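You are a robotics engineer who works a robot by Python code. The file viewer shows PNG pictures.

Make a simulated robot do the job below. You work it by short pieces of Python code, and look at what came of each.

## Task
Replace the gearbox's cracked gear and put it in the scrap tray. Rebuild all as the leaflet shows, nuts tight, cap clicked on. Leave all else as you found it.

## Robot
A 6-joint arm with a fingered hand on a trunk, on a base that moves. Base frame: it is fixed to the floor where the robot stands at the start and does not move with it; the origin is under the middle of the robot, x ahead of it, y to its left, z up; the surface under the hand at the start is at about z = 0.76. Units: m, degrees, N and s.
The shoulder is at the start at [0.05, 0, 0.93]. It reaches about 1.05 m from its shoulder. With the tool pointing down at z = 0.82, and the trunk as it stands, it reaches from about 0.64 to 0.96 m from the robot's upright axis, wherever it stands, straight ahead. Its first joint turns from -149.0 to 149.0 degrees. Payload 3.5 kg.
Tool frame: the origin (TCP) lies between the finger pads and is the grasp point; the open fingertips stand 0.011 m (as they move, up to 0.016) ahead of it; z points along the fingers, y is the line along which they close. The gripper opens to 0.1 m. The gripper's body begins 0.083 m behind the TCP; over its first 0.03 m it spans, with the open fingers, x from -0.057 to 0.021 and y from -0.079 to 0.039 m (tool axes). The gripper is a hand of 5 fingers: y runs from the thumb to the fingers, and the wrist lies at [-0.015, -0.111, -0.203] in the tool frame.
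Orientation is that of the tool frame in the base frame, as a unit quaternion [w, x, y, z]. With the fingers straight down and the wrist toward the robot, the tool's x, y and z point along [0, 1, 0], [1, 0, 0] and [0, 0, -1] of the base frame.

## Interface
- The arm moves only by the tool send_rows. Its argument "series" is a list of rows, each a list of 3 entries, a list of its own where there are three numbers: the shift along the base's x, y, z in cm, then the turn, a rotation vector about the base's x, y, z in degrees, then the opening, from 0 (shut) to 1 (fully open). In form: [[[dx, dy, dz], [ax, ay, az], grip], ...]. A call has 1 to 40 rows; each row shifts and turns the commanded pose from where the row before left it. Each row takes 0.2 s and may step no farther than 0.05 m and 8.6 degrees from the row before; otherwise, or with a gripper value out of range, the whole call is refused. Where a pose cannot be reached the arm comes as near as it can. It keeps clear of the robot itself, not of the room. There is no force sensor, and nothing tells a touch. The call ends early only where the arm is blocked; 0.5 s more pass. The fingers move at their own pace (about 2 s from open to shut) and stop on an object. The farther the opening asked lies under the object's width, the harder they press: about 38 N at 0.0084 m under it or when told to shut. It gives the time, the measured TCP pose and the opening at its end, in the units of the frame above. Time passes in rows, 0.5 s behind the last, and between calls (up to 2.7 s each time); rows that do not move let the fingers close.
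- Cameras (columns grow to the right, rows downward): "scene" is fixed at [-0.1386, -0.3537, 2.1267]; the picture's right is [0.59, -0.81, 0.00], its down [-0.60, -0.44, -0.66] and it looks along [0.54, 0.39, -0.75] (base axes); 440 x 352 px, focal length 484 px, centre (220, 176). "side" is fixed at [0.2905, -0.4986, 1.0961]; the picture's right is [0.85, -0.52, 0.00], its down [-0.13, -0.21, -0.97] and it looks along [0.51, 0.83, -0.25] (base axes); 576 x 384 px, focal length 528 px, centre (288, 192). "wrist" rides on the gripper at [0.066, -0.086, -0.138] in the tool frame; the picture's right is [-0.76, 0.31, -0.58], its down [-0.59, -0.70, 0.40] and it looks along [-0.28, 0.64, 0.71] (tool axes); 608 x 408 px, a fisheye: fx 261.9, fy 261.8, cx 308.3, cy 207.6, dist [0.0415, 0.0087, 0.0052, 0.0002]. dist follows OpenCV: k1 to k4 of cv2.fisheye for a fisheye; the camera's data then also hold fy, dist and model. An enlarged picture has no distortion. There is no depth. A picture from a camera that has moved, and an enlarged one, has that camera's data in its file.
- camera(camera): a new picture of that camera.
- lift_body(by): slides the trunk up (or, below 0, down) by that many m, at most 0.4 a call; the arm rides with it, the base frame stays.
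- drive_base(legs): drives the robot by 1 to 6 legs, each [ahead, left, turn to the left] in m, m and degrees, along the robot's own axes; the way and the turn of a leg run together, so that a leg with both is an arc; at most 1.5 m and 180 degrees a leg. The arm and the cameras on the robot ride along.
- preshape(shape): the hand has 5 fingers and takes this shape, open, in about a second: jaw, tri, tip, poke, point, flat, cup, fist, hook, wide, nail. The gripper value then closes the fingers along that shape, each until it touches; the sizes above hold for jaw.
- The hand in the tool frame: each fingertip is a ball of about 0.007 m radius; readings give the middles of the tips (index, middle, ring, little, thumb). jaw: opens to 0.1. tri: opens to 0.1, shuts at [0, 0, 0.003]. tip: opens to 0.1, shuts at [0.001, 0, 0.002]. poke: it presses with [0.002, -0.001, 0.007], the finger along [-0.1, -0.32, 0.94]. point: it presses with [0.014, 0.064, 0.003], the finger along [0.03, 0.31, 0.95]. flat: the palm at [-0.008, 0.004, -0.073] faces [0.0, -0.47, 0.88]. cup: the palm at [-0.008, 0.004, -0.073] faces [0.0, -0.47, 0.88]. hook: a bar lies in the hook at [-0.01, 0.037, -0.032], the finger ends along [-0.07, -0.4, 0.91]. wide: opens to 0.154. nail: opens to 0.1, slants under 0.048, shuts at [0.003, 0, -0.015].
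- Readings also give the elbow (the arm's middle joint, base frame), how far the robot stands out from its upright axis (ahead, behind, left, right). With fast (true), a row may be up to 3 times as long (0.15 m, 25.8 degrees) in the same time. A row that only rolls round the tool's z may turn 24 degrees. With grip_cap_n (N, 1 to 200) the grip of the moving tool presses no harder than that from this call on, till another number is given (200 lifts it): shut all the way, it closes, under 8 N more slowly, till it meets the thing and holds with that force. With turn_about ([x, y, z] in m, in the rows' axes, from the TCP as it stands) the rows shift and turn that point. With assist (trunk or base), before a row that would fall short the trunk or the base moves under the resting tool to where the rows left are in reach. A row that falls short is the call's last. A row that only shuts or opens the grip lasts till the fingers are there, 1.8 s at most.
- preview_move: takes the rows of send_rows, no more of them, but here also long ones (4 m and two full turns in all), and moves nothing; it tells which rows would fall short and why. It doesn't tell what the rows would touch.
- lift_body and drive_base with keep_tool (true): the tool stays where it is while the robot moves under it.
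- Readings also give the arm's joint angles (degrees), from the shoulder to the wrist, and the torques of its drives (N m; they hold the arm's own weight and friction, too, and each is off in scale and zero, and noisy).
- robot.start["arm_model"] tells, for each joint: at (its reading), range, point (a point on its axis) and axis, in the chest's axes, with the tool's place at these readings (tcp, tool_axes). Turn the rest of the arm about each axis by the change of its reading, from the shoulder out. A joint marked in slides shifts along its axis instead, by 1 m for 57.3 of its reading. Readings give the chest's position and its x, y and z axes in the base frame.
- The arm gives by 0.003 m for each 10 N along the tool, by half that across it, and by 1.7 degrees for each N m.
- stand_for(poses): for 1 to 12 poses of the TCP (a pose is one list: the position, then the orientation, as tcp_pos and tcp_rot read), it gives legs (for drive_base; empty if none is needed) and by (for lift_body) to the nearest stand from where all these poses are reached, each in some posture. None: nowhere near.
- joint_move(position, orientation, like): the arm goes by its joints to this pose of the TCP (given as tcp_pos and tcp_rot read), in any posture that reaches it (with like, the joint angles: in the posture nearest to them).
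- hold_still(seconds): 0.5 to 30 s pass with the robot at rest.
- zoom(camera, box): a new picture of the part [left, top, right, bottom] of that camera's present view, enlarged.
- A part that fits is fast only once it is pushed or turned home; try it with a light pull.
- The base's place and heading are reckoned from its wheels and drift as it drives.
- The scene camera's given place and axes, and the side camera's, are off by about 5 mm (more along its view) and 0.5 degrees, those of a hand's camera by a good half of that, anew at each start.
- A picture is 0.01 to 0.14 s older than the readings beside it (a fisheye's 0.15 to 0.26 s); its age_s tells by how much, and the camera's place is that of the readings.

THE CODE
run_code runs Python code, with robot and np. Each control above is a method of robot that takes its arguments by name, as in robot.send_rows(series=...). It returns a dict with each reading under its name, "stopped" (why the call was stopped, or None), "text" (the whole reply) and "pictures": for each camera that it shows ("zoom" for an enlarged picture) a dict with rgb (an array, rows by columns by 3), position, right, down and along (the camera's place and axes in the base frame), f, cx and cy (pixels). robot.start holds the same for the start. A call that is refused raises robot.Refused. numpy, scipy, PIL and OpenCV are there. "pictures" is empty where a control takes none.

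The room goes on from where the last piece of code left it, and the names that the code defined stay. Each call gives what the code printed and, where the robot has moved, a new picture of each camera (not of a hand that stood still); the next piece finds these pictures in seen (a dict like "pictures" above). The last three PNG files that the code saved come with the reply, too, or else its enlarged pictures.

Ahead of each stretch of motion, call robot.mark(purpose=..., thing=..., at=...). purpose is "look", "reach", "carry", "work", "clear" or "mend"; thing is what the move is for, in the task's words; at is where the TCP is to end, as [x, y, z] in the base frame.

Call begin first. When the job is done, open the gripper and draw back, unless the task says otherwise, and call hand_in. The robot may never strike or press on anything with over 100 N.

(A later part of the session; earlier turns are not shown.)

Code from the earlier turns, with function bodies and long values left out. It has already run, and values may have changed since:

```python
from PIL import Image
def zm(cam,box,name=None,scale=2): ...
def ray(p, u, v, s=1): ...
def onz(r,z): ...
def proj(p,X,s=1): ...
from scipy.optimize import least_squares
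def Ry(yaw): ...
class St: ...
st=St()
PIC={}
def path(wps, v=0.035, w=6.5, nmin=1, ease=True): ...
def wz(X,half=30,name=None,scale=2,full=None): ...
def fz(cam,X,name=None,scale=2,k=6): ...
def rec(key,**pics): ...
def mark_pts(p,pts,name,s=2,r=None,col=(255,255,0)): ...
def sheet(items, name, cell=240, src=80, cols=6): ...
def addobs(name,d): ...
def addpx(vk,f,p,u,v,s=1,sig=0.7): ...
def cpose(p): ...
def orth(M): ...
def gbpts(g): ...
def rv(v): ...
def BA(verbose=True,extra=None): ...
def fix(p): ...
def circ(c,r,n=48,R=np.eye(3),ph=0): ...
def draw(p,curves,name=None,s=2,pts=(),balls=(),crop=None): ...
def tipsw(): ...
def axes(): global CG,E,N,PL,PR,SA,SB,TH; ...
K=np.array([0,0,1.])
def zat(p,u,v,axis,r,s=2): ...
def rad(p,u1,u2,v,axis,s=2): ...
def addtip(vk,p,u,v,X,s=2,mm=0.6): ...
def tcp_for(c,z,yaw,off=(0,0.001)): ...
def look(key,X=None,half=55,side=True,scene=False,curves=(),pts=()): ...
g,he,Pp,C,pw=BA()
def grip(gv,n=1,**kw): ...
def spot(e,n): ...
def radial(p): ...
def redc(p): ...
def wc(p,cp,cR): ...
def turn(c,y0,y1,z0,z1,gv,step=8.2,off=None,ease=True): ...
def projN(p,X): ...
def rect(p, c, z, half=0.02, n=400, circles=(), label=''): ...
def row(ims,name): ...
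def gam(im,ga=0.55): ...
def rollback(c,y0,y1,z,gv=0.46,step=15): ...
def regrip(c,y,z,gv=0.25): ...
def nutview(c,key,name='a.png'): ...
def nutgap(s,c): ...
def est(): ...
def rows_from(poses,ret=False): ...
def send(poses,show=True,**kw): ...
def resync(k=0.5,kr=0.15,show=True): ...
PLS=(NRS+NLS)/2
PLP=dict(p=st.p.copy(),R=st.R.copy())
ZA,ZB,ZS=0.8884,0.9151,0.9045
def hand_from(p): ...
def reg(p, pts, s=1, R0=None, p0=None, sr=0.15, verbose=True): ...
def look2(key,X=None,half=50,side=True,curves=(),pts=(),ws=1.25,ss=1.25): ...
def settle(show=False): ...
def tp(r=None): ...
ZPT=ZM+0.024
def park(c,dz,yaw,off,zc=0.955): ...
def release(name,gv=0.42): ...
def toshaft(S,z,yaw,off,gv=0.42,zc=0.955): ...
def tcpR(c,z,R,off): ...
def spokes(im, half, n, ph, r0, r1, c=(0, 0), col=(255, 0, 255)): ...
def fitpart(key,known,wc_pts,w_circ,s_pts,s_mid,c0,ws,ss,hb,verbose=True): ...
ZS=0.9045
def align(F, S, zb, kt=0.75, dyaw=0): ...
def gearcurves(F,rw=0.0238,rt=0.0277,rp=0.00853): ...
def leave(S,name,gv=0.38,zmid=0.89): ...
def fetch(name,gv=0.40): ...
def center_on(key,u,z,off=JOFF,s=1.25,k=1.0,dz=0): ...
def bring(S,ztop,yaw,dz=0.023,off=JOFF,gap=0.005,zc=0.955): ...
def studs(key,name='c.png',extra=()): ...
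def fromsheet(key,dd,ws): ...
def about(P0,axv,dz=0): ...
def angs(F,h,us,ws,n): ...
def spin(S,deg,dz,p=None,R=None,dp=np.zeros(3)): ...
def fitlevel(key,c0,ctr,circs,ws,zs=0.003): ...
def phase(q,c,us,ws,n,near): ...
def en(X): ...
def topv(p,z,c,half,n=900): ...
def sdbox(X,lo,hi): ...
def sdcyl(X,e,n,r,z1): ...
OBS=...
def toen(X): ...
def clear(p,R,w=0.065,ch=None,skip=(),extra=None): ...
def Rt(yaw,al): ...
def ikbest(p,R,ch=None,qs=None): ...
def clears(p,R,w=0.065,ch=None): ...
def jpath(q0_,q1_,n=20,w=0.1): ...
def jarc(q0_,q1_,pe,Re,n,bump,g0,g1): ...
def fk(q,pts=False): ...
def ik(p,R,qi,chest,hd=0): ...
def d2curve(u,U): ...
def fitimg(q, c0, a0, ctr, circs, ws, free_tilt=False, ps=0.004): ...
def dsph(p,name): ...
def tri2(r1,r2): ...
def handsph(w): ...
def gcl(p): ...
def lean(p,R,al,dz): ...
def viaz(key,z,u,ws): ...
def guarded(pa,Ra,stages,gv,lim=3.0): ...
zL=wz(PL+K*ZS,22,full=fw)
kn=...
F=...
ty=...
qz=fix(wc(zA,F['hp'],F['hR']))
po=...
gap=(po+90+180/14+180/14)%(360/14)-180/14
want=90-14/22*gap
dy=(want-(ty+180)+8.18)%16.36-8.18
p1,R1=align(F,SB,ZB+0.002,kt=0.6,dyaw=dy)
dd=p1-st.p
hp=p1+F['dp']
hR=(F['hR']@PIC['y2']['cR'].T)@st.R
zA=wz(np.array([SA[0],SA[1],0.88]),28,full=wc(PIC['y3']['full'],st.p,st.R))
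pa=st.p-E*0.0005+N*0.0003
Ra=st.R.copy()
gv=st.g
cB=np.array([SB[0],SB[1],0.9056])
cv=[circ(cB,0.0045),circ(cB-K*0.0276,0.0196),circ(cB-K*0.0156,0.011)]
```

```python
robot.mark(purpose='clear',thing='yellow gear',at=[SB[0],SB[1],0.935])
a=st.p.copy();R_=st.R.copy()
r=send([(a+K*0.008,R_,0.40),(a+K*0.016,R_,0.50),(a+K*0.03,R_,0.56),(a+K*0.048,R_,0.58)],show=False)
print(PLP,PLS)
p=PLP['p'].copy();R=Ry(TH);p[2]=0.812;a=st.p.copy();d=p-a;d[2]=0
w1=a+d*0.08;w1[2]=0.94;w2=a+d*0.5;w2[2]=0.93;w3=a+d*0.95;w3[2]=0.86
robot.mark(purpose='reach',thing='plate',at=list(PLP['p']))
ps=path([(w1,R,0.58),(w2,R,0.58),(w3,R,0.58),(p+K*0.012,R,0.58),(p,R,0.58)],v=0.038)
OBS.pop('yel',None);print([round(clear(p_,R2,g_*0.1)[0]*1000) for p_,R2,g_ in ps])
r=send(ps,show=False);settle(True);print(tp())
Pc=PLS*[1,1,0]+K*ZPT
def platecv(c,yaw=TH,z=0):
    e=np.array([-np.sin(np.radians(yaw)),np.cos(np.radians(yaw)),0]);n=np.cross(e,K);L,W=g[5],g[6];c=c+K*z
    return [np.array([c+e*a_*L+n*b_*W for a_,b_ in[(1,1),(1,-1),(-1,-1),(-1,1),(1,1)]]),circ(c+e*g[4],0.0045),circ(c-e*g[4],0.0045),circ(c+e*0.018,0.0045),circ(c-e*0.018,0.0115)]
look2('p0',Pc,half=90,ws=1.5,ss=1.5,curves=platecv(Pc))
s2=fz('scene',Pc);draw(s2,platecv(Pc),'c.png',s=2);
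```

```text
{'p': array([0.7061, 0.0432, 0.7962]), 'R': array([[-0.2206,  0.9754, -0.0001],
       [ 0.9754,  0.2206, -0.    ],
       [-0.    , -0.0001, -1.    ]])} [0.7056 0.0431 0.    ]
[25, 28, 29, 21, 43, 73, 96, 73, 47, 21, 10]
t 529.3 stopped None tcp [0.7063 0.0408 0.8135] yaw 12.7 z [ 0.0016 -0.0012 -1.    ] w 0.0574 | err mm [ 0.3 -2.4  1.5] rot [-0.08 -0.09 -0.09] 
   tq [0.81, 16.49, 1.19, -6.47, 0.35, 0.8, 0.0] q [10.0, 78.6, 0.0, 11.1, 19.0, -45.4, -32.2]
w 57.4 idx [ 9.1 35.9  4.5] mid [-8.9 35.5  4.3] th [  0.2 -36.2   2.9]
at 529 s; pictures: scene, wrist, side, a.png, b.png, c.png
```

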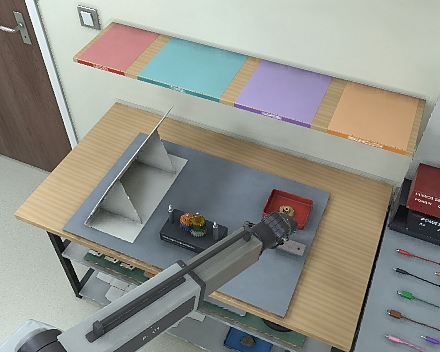

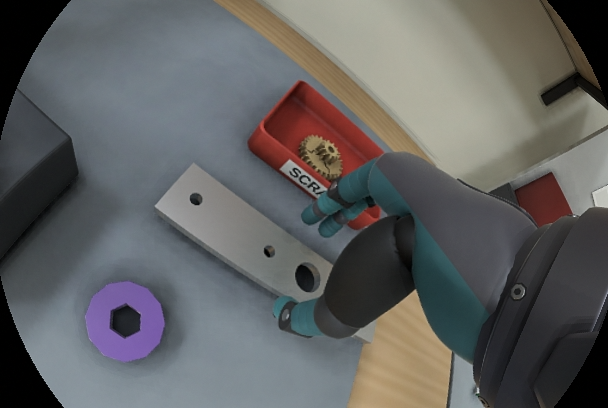

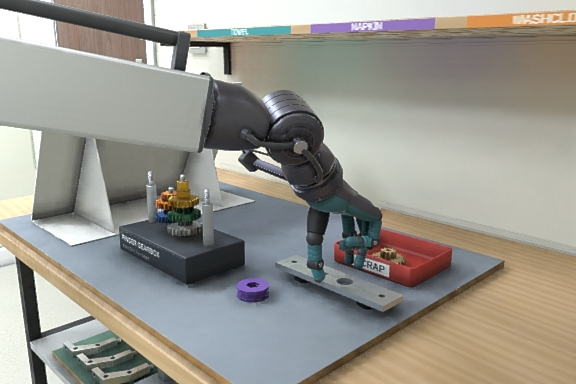

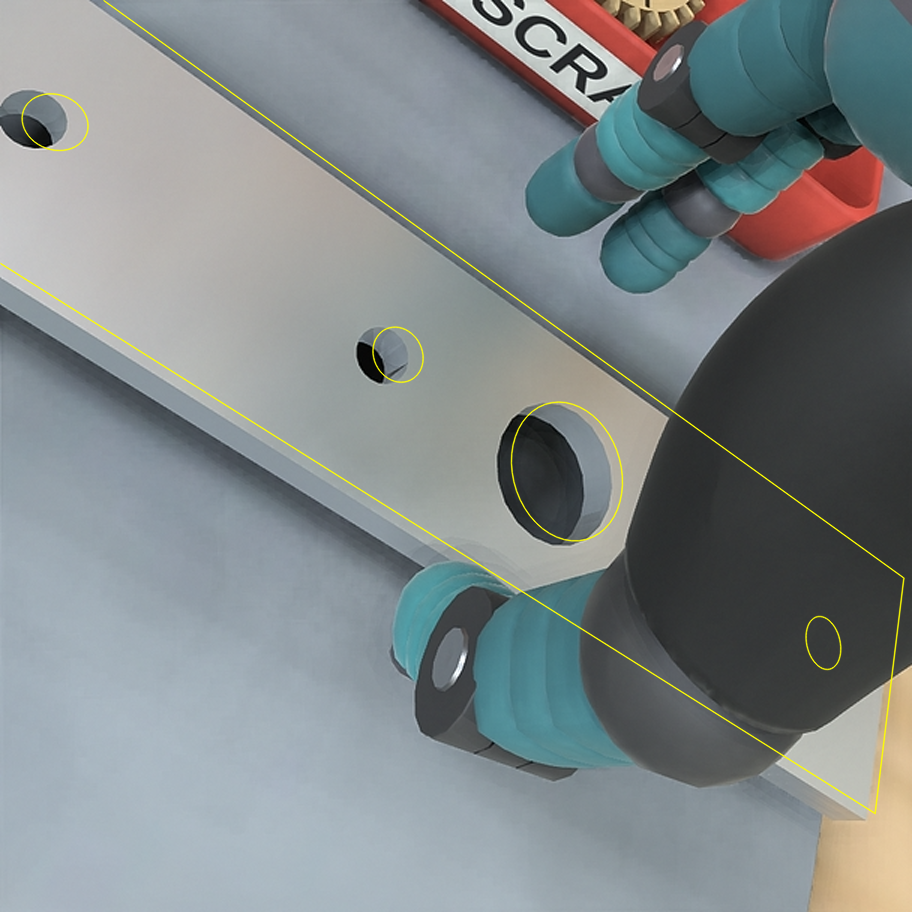

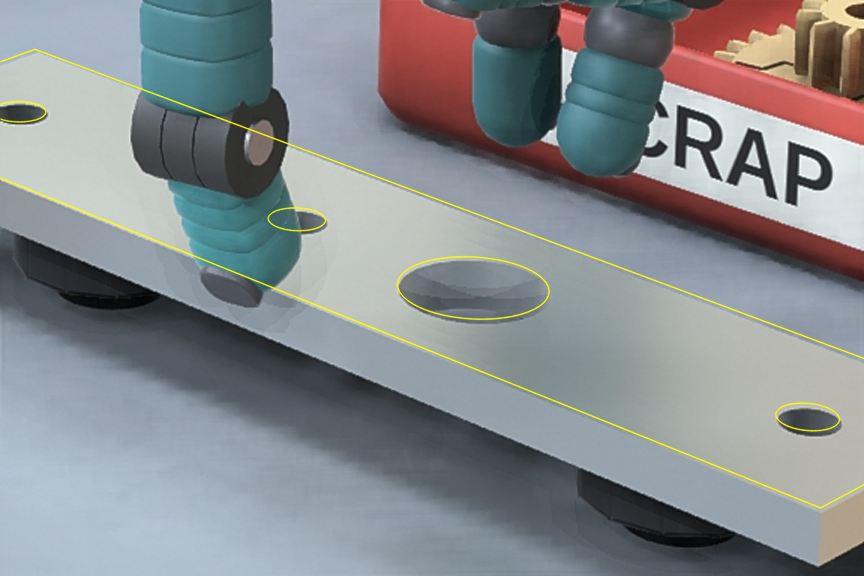

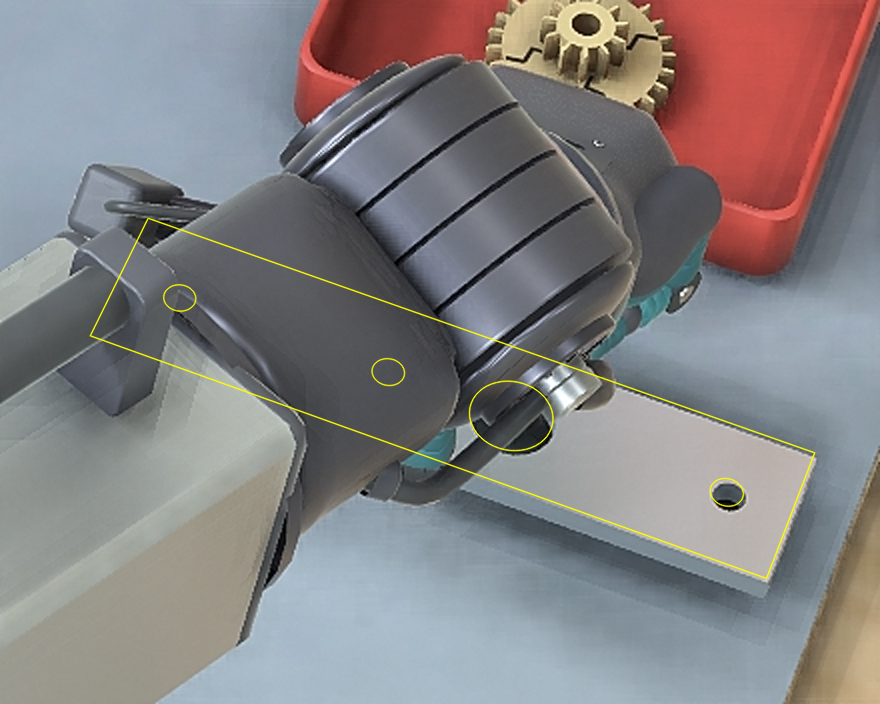

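```python
Pc=PLS*[1,1,0]+K*ZPT-N*0.0006
d=PIC['p0'];q,x=reg(d['w'],[(Pc+E*g[4],(33,119)),(Pc+E*0.018,(383,355)),(Pc-E*0.018,(555,474))],s=1.5)
p1,R1=tcp_for(Pc+E*0.0006,0.7948,TH,(0,0.0003));p1=p1-x[:3]*[1,1,0.7];print((p1-st.p)*1000)
robot.mark(purpose='reach',thing='plate',at=list(p1))
r=send([(0.5*(p1+st.p)*[1,1,0]+K*0.808,R1,0.57),(p1+K*0.006,R1,0.56),(p1+K*0.0015,R1,0.55),(p1,R1,0.52),(p1,R1,0.44),(p1,R1,0.365)],show=False,grip_cap_n=14);settle(True);print(tp())
look2('p1',Pc,half=90,ws=1.5,ss=1.5,curves=platecv(Pc))
cc=st.p+st.R@np.array([-0.0006,0.0003,0])+K*0.0004;draw(wc(PIC['p1']['w'],st.p,st.R),platecv(cc),'a.png',s=1.5)
t=np.array(st.r['fingertips']);draw(PIC['p1']['s'],platecv(Pc),'b.png',s=1.5,balls=[st.p+x[:3]+st.R@t[i] for i in(0,1,4)]);
```

```text
hand - cmd mm [ 1.97 -1.95 -0.48] rot [-0.04 -0.01  0.06] res [ 0.2  0.4 -0.4  0.5  0.2 -0.9]
[ -3.3902   2.186  -16.8929]
t 532.0 stopped None tcp [0.7033 0.0438 0.7971] yaw 12.7 z [ 0.0016 -0.0012 -1.    ] w 0.0398 | err mm [ 0.7 -1.6  2. ] rot [-0.08 -0.09 -0.09] 
   tq [0.99, 16.47, 1.1, -7.27, 0.31, 0.8, 0.0] q [9.9, 77.1, 0.0, 11.1, 19.4, -44.0, -32.7]
w 39.8 idx [ 8.4 26.8  4.2] mid [-8.1 27.   2.2] th [  0.1 -27.8   2.3]
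at 532 s; pictures: scene, wrist, side, a.png, b.png
```

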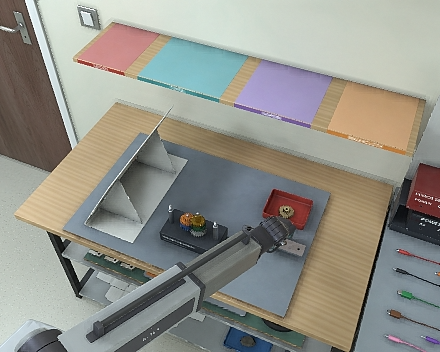

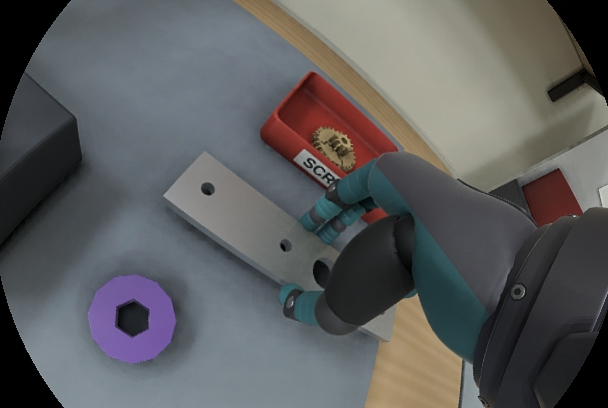

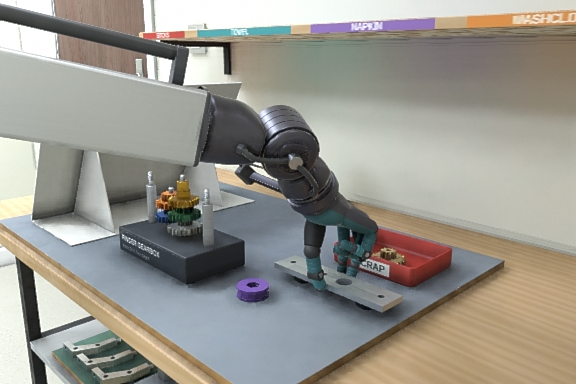

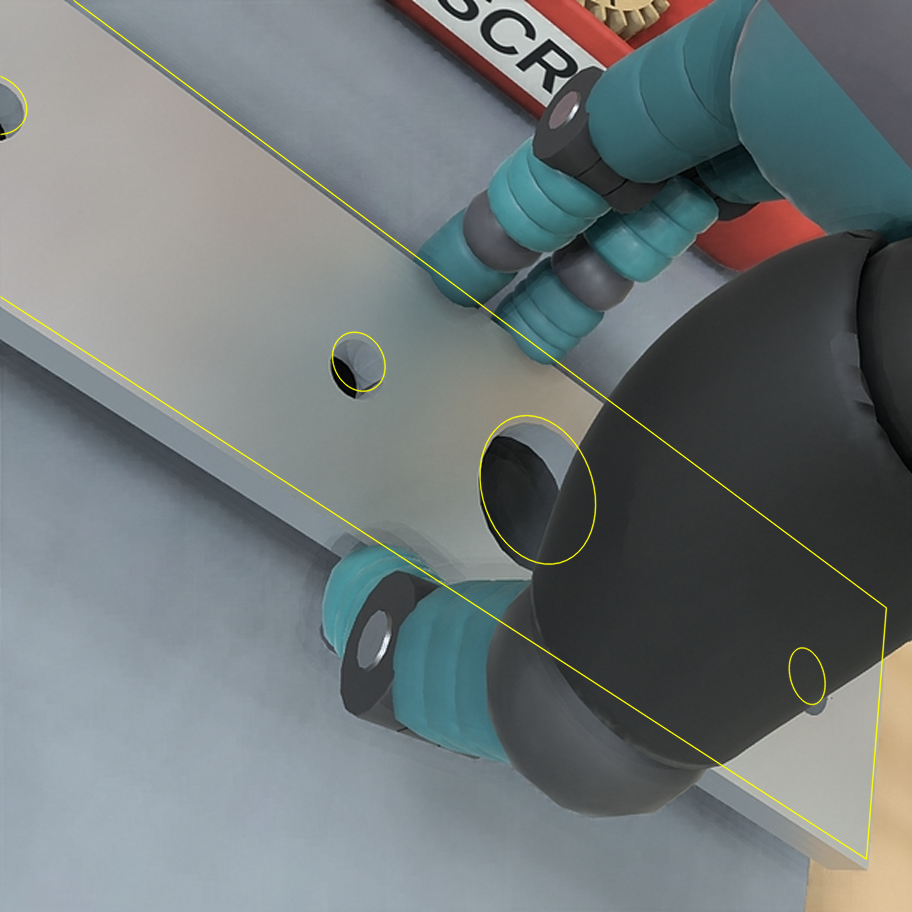

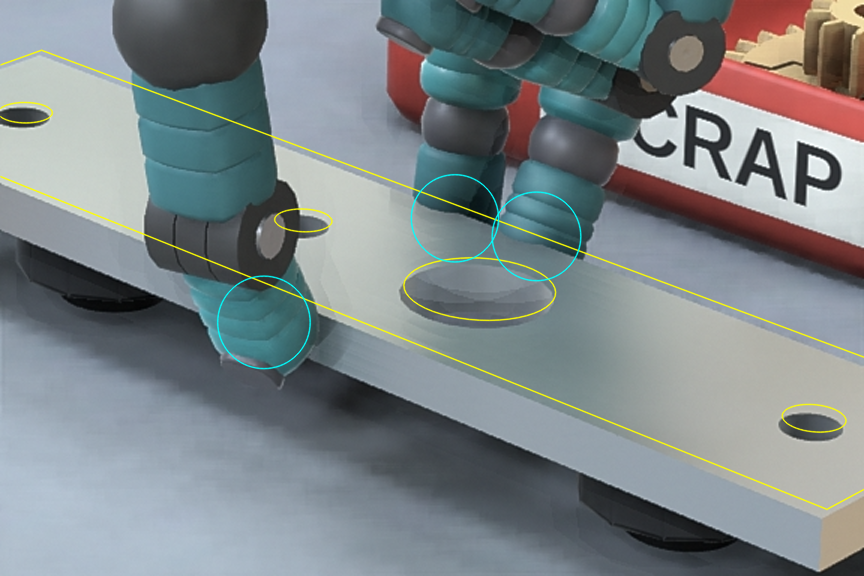

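```python
robot.mark(purpose='carry',thing='plate',at=[CG[0],CG[1],0.889])
a=st.p.copy();gv=st.g
r=send([(a+K*0.002,st.R,gv),(a+K*0.007,st.R,gv),(a+K*0.013,st.R,gv)],show=False);settle(True);print(tp())
look2('p2',Pc+K*0.013,half=100,ws=1.5,ss=1.5)
cc=st.p+st.R@np.array([-0.0006,-0.0007,0])+K*0.0004;draw(wc(PIC['p2']['w'],st.p,st.R),platecv(cc),'a.png',s=1.5)
draw(PIC['p2']['s'],platecv(Pc-N*0.0016+K*0.013),'b.png',s=1.5);
```

```text
t 533.6 stopped None tcp [0.7043 0.0425 0.8086] yaw 12.7 z [ 0.0016 -0.0012 -1.    ] w 0.0374 | err mm [ 1.7 -2.9  0.5] rot [-0.08 -0.09 -0.09] 
   tq [0.94, 17.31, 1.1, -7.2, 0.41, 1.01, 0.03] q [9.9, 78.2, 0.0, 10.9, 19.0, -45.0, -32.2]
w 37.4 idx [ 7.6 26.2  3.8] mid [-9.  26.4  4.3] th [ -0.2 -28.1   2.7]
at 534 s; pictures: scene, wrist, side, a.png, b.png
```

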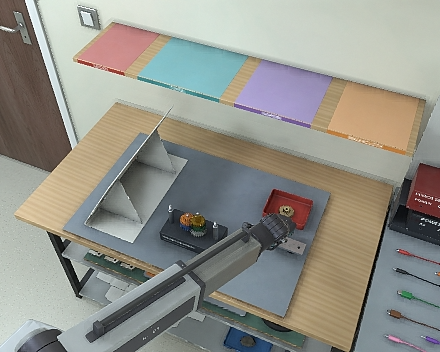

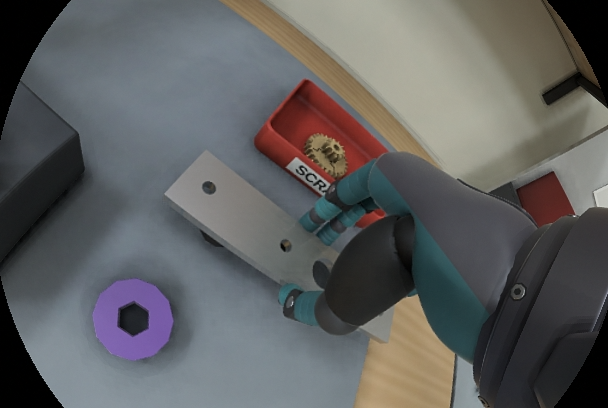

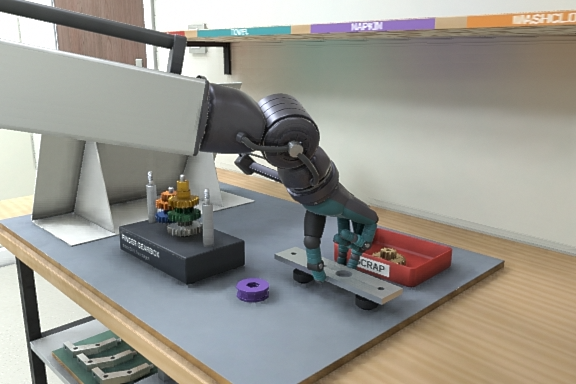

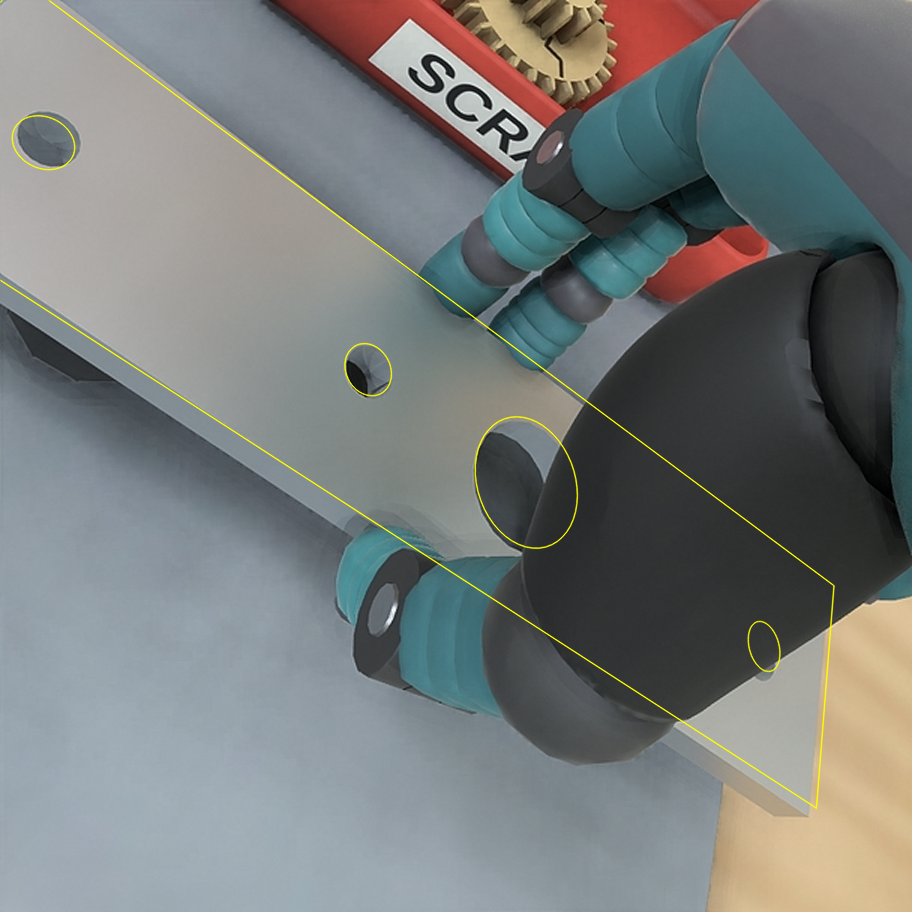

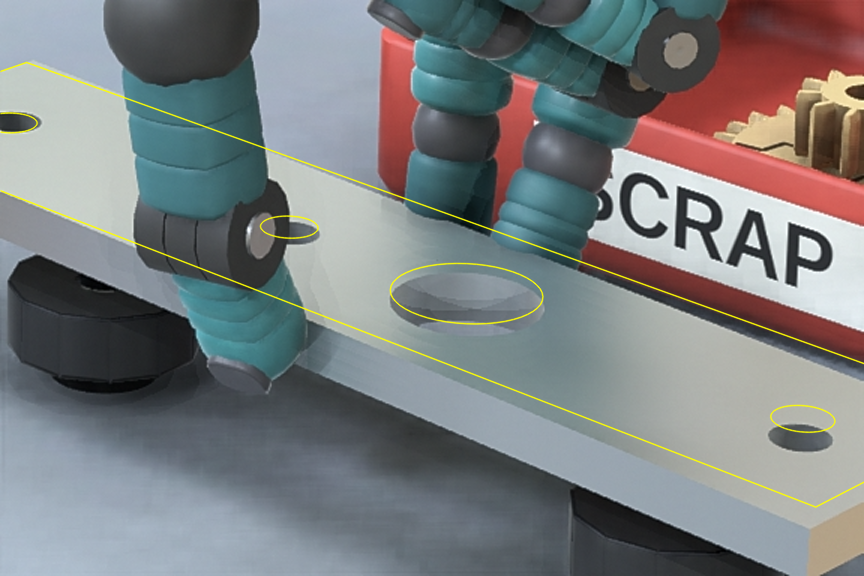

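```python
p,R=tcp_for(CG,0.929,TH,(-0.0006,-0.0007));p=p+np.array([-0.001,0.002,0]);a=st.p.copy();d=p-a;d[2]=0
w0=a+d*0.02;w0[2]=0.87;w1=a+d*0.2;w1[2]=0.932;w2=a+d*0.85;w2[2]=0.945
ps=path([(w0,R,gv),(w1,R,gv),(w2,R,gv),(p+K*0.008,R,gv),(p,R,gv)],v=0.03)
r=send(ps,show=False);settle();settle(True);print(tp())
Pc=CG*[1,1,0]+K*0.9294
def platelook(key,z):
    Pc=CG*[1,1,0]+K*z;fw=robot.camera(camera='wrist')['pictures']['wrist'];fwc=wc(fw,st.p,st.R)
    w=wz(Pc+E*0.025-K*0.01,100,full=fwc);s=zm('side',[128,140,236,212]) if z>0.9 else zm('side',[128,150,236,222]);rec(key,full=fw,w=w,s=s)
    cv=platecv(Pc);ref=[circ(PL+K*ZS,0.003),circ(PR+K*ZS,0.003),circ([SA[0],SA[1],ZA],0.003),circ([SB[0],SB[1],ZB],0.003)]
    draw(wc(w,st.p,st.R),cv+ref,'a.png',s=1.8);draw(s,cv+ref,'b.png',s=2.2)
platelook('p3',0.9294)
```

```text
t 538.1 stopped None tcp [0.5678 0.2775 0.9304] yaw 12.7 z [ 0.0019 -0.0041 -1.    ] w 0.0387 | err mm [ 2.4 -0.7  1.4] rot [-0.24 -0.11 -0.09] 
   tq [1.28, 13.92, 1.19, -2.21, 0.1, 1.25, 0.02] q [-13.4, 88.2, 0.0, 2.5, -0.6, -51.2, 0.8]
w 38.7 idx [ 8.7 25.3  4.2] mid [-8.4 25.9  4.5] th [ -0.2 -28.1   2.7]
at 538 s; pictures: scene, wrist, side, a.png, b.png
```

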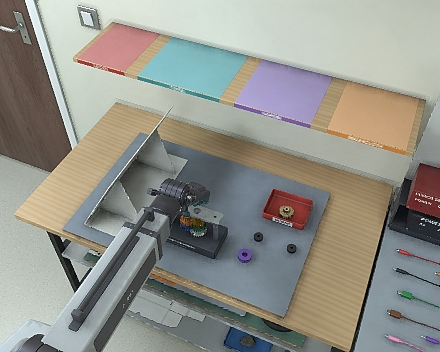

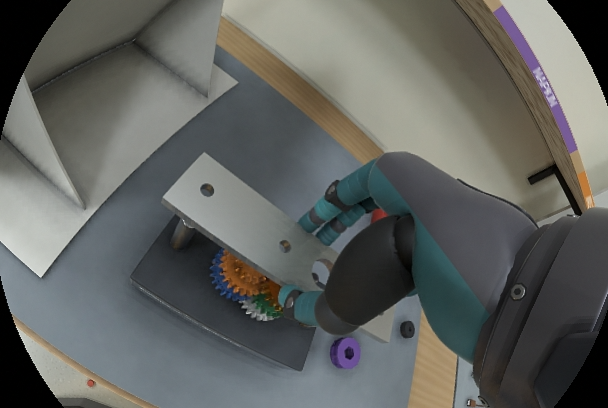

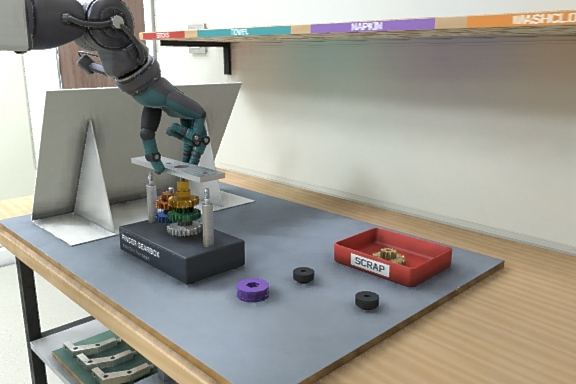

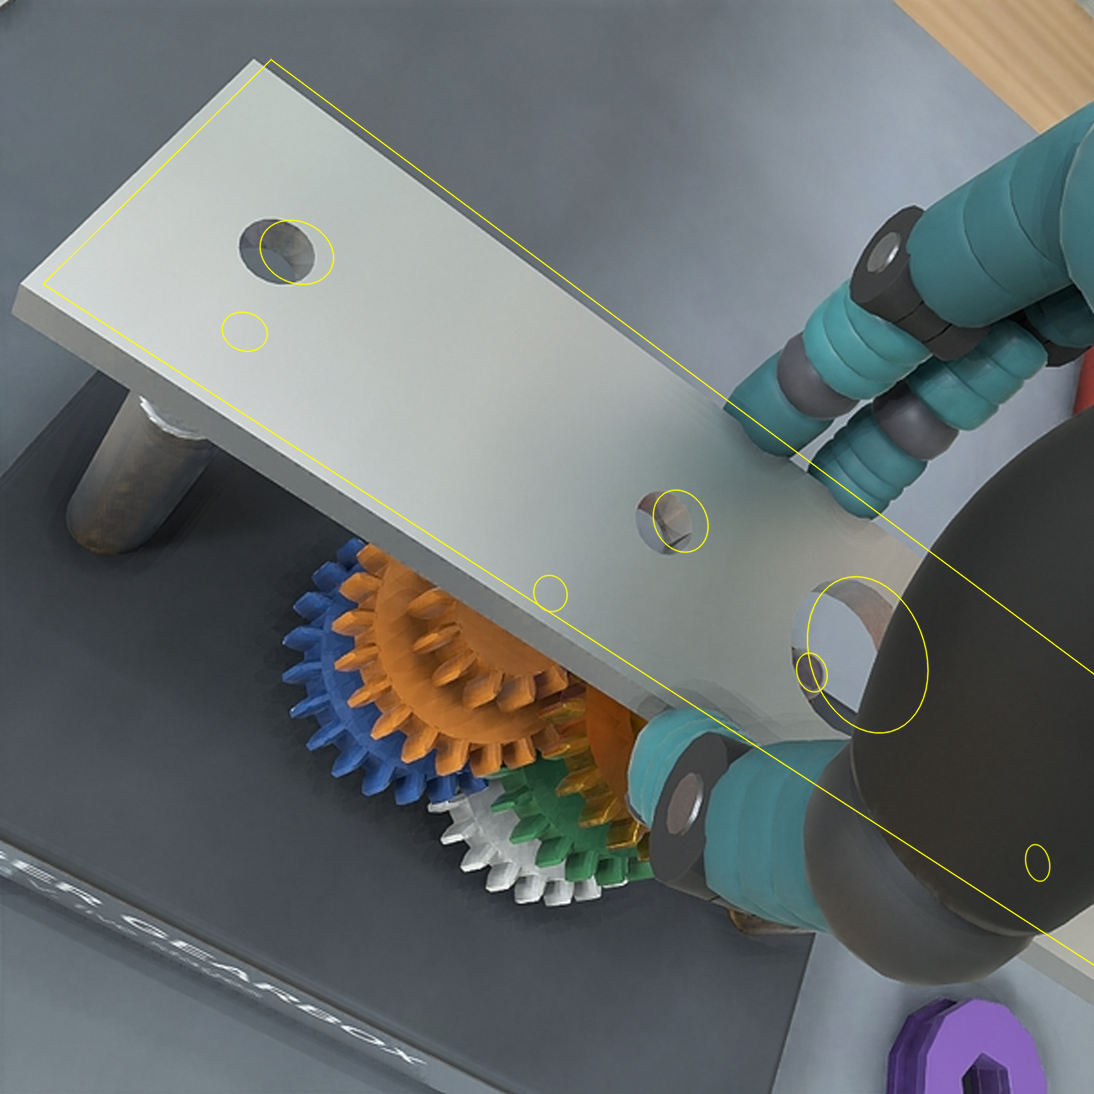

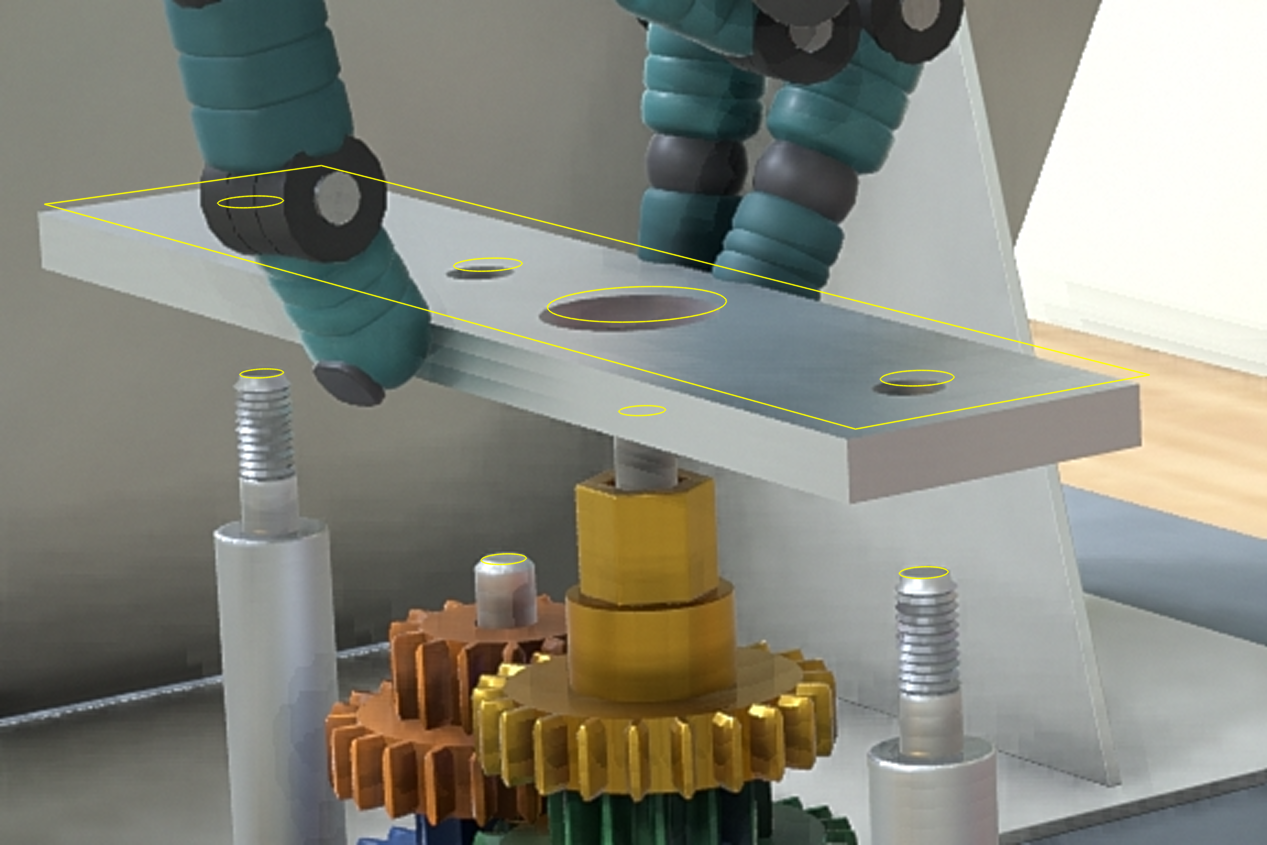

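```python
s2=fz('scene',PR+K*0.92);PIC['p3']['sc']=s2
draw(s2,platecv(Pc)+[circ(PR+K*ZS,0.003)],'c.png',s=2.5);
d=PIC['p3'];zO=wz(np.array([SA[0],SA[1],0.868])-N*0.012,26,full=wc(d['full'],st.p,st.R));Image.fromarray(zO['rgb']).resize((912,912),Image.BICUBIC).save('b.png')
```

```text
at 538 s; pictures: c.png, b.png
```

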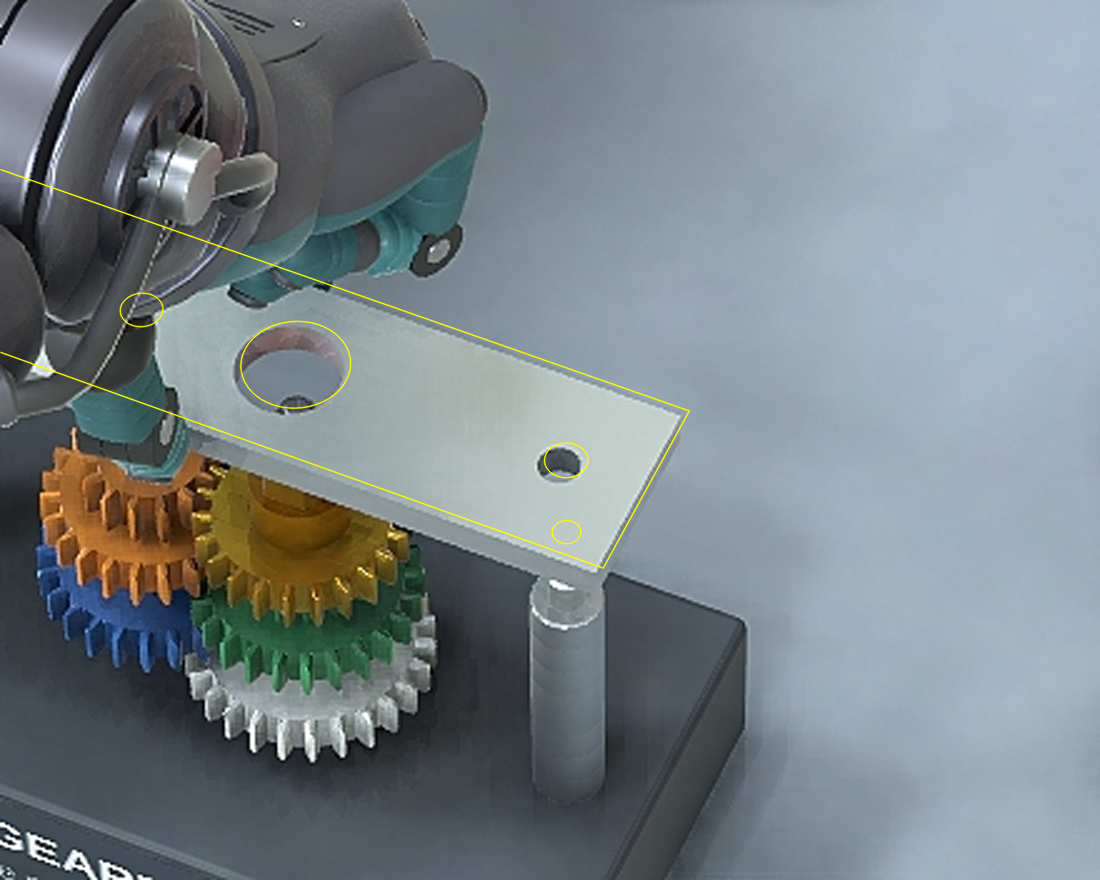

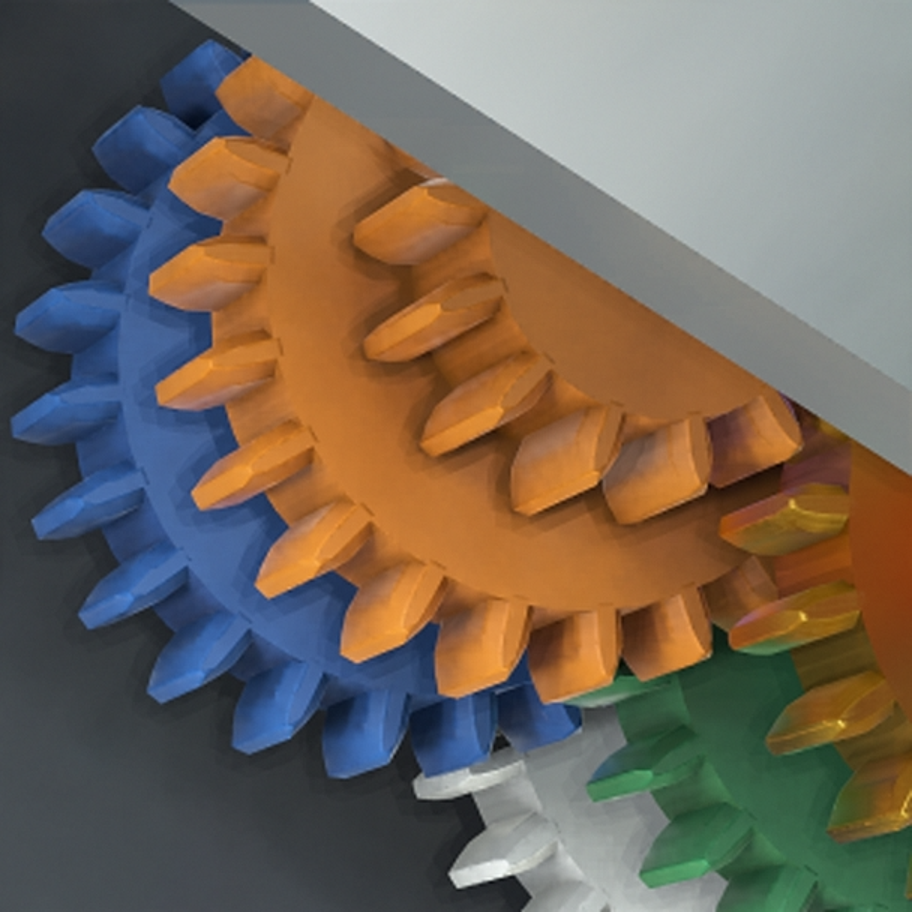

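```python
L_,W_=g[5],g[6]
PF={'L':(g[4],0),'A':(0.018,0),'B':(-0.018,0),'R':(-g[4],0),'LF':(L_,W_),'LN':(L_,-W_),'RN':(-L_,-W_),'RF':(-L_,W_)}
def fitplate(key,z0,wp,sp,cp,circs=(),known=(),ws=1.8,ss=2.2,cs=2.5):
    d=PIC[key];p0_,R0_=d['cp'],d['cR'];s=fix(d['s']);sc_=fix(d['sc']) if cp else None
    def un(x):
        Q=rv(x[9:12]);c=CG*[1,1,0]+K*z0+x[6:9];return (lambda n_:c+Q@(E*PF[n_][0]+N*PF[n_][1])),c,Q
    def f(x):
        X,c,Q=un(x);hp,hR=p0_+x[:3],rv(x[3:6])@R0_;q=fix(wc(d['w'],hp,hR));r=[]
        for n_,u in wp.items(): r+=list((proj(q,X(n_),ws)-u)/(0.7*ws))
        for n_,u in sp.items(): r+=list((proj(s,X(n_),ss)-u)/(0.6*ss))
        for n_,u in cp.items(): r+=list((proj(sc_,X(n_),cs)-u)/(0.7*cs))
        for z,zs_,cc,rr,us in circs:
            qz=fix(wc(z,hp,hR));r+=[(np.linalg.norm(onz(ray(qz,*u,zs_),cc[2])-cc)-rr)/0.0004 for u in us]
        for Xk,u in known: r+=list((proj(q,Xk,ws)-u)/(0.7*ws))
        return np.r_[r,x[:3]/0.002,x[3:6]/np.radians(0.25)]
    so=least_squares(f,np.zeros(12),x_scale=1e-3);x=so.x;X,c,Q=un(x);sd=np.sqrt(np.diag(np.linalg.inv(so.jac.T@so.jac)))
    ro=np.degrees(x[9:12])
    print('hand-cmd',(x[:3]*1000).round(2),'plate e,n,z',(np.array([x[6:9]@E,x[6:9]@N,x[8]])*1000).round(2),'rot about E,N,K',np.array([ro@E,ro@N,ro[2]]).round(2),'sd',(sd[6:9]*1000).round(2),np.degrees(sd[9:]).round(2),'\nres',so.fun[:-6].round(1))
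    return dict(c=c,Q=Q,hp=p0_+x[:3],dp=x[:3])
FP=fitplate('p3',0.9294,{'L':(276,252),'A':(664,522),'LF':(253,60),'LN':(20,286)},{'A':(480,273),'B':(629,313),'R':(909,387),'LN':(38,212),'RN':(847,439),'RF':(1139,384)},{'B':(290,370),'R':(560,465),'RN':(598,573),'RF':(683,414)},
 circs=[(zO,1.5,np.array([SA[0],SA[1],0.867]),0.0206,[(288,165),(268,255),(280,347),(313,437),(368,510),(440,566),(525,598),(612,604),(690,588)]),(zO,1.5,np.array([SA[0],SA[1],0.845]),0.0226,[(150,210),(122,300),(120,385),(143,472),(186,555),(248,620),(320,668)])])
```

```text
hand-cmd [ 0.46 -0.83  0.  ] plate e,n,z [ 0.86 -0.7  -1.25] rot about E,N,K [-0.12  0.01 -0.  ] sd [0.1  0.18 0.1 ] [0.09 0.24 0.06] 
res [ 1.1  0.6 -0.3 -0.3 -0.7 -0.2 -0.1 -0.4  0.  -0.  -0.1 -0.2 -0.5  0.3
 -0.5  0.3 -0.6  0.1  1.1 -0.2  0.2 -0.7  0.4 -0.2 -0.2 -0.2  0.4  0.7
 -0.4  0.2 -0.3 -0.1 -0.2 -0.2 -0.3 -0.2  0.2  0.3  0.5  0.4 -0.2 -0.1
 -0.2  0.3]
at 538 s; pictures: none, as the robot has not moved
```

```python
pa=st.p-E*0.0010+N*0.0008;Ra=st.R.copy()
r=send([(pa-K*z,Ra,gv) for z in(0.002,0.007,0.0115,0.0136)],show=False);settle(True)
platelook('p4',0.9145);s2=fz('scene',PR+K*0.92);PIC['p4']['sc']=s2;draw(s2,platecv(CG*[1,1,0]+K*0.9145)+[circ(PR+K*ZS,0.003)],'c.png',s=2.5);
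```

```text
t 539.9 stopped None tcp [0.5675 0.2761 0.9162] yaw 12.7 z [ 0.0019 -0.0041 -1.    ] w 0.039 | err mm [ 1.1 -1.3  0.8] rot [-0.24 -0.11 -0.09] 
   tq [0.92, 14.01, 1.24, -3.03, 0.11, 1.24, 0.01] q [-13.2, 86.7, 0.0, 2.6, -0.5, -49.8, 0.6]
at 540 s; pictures: scene, wrist, side, a.png, b.png, c.png
```

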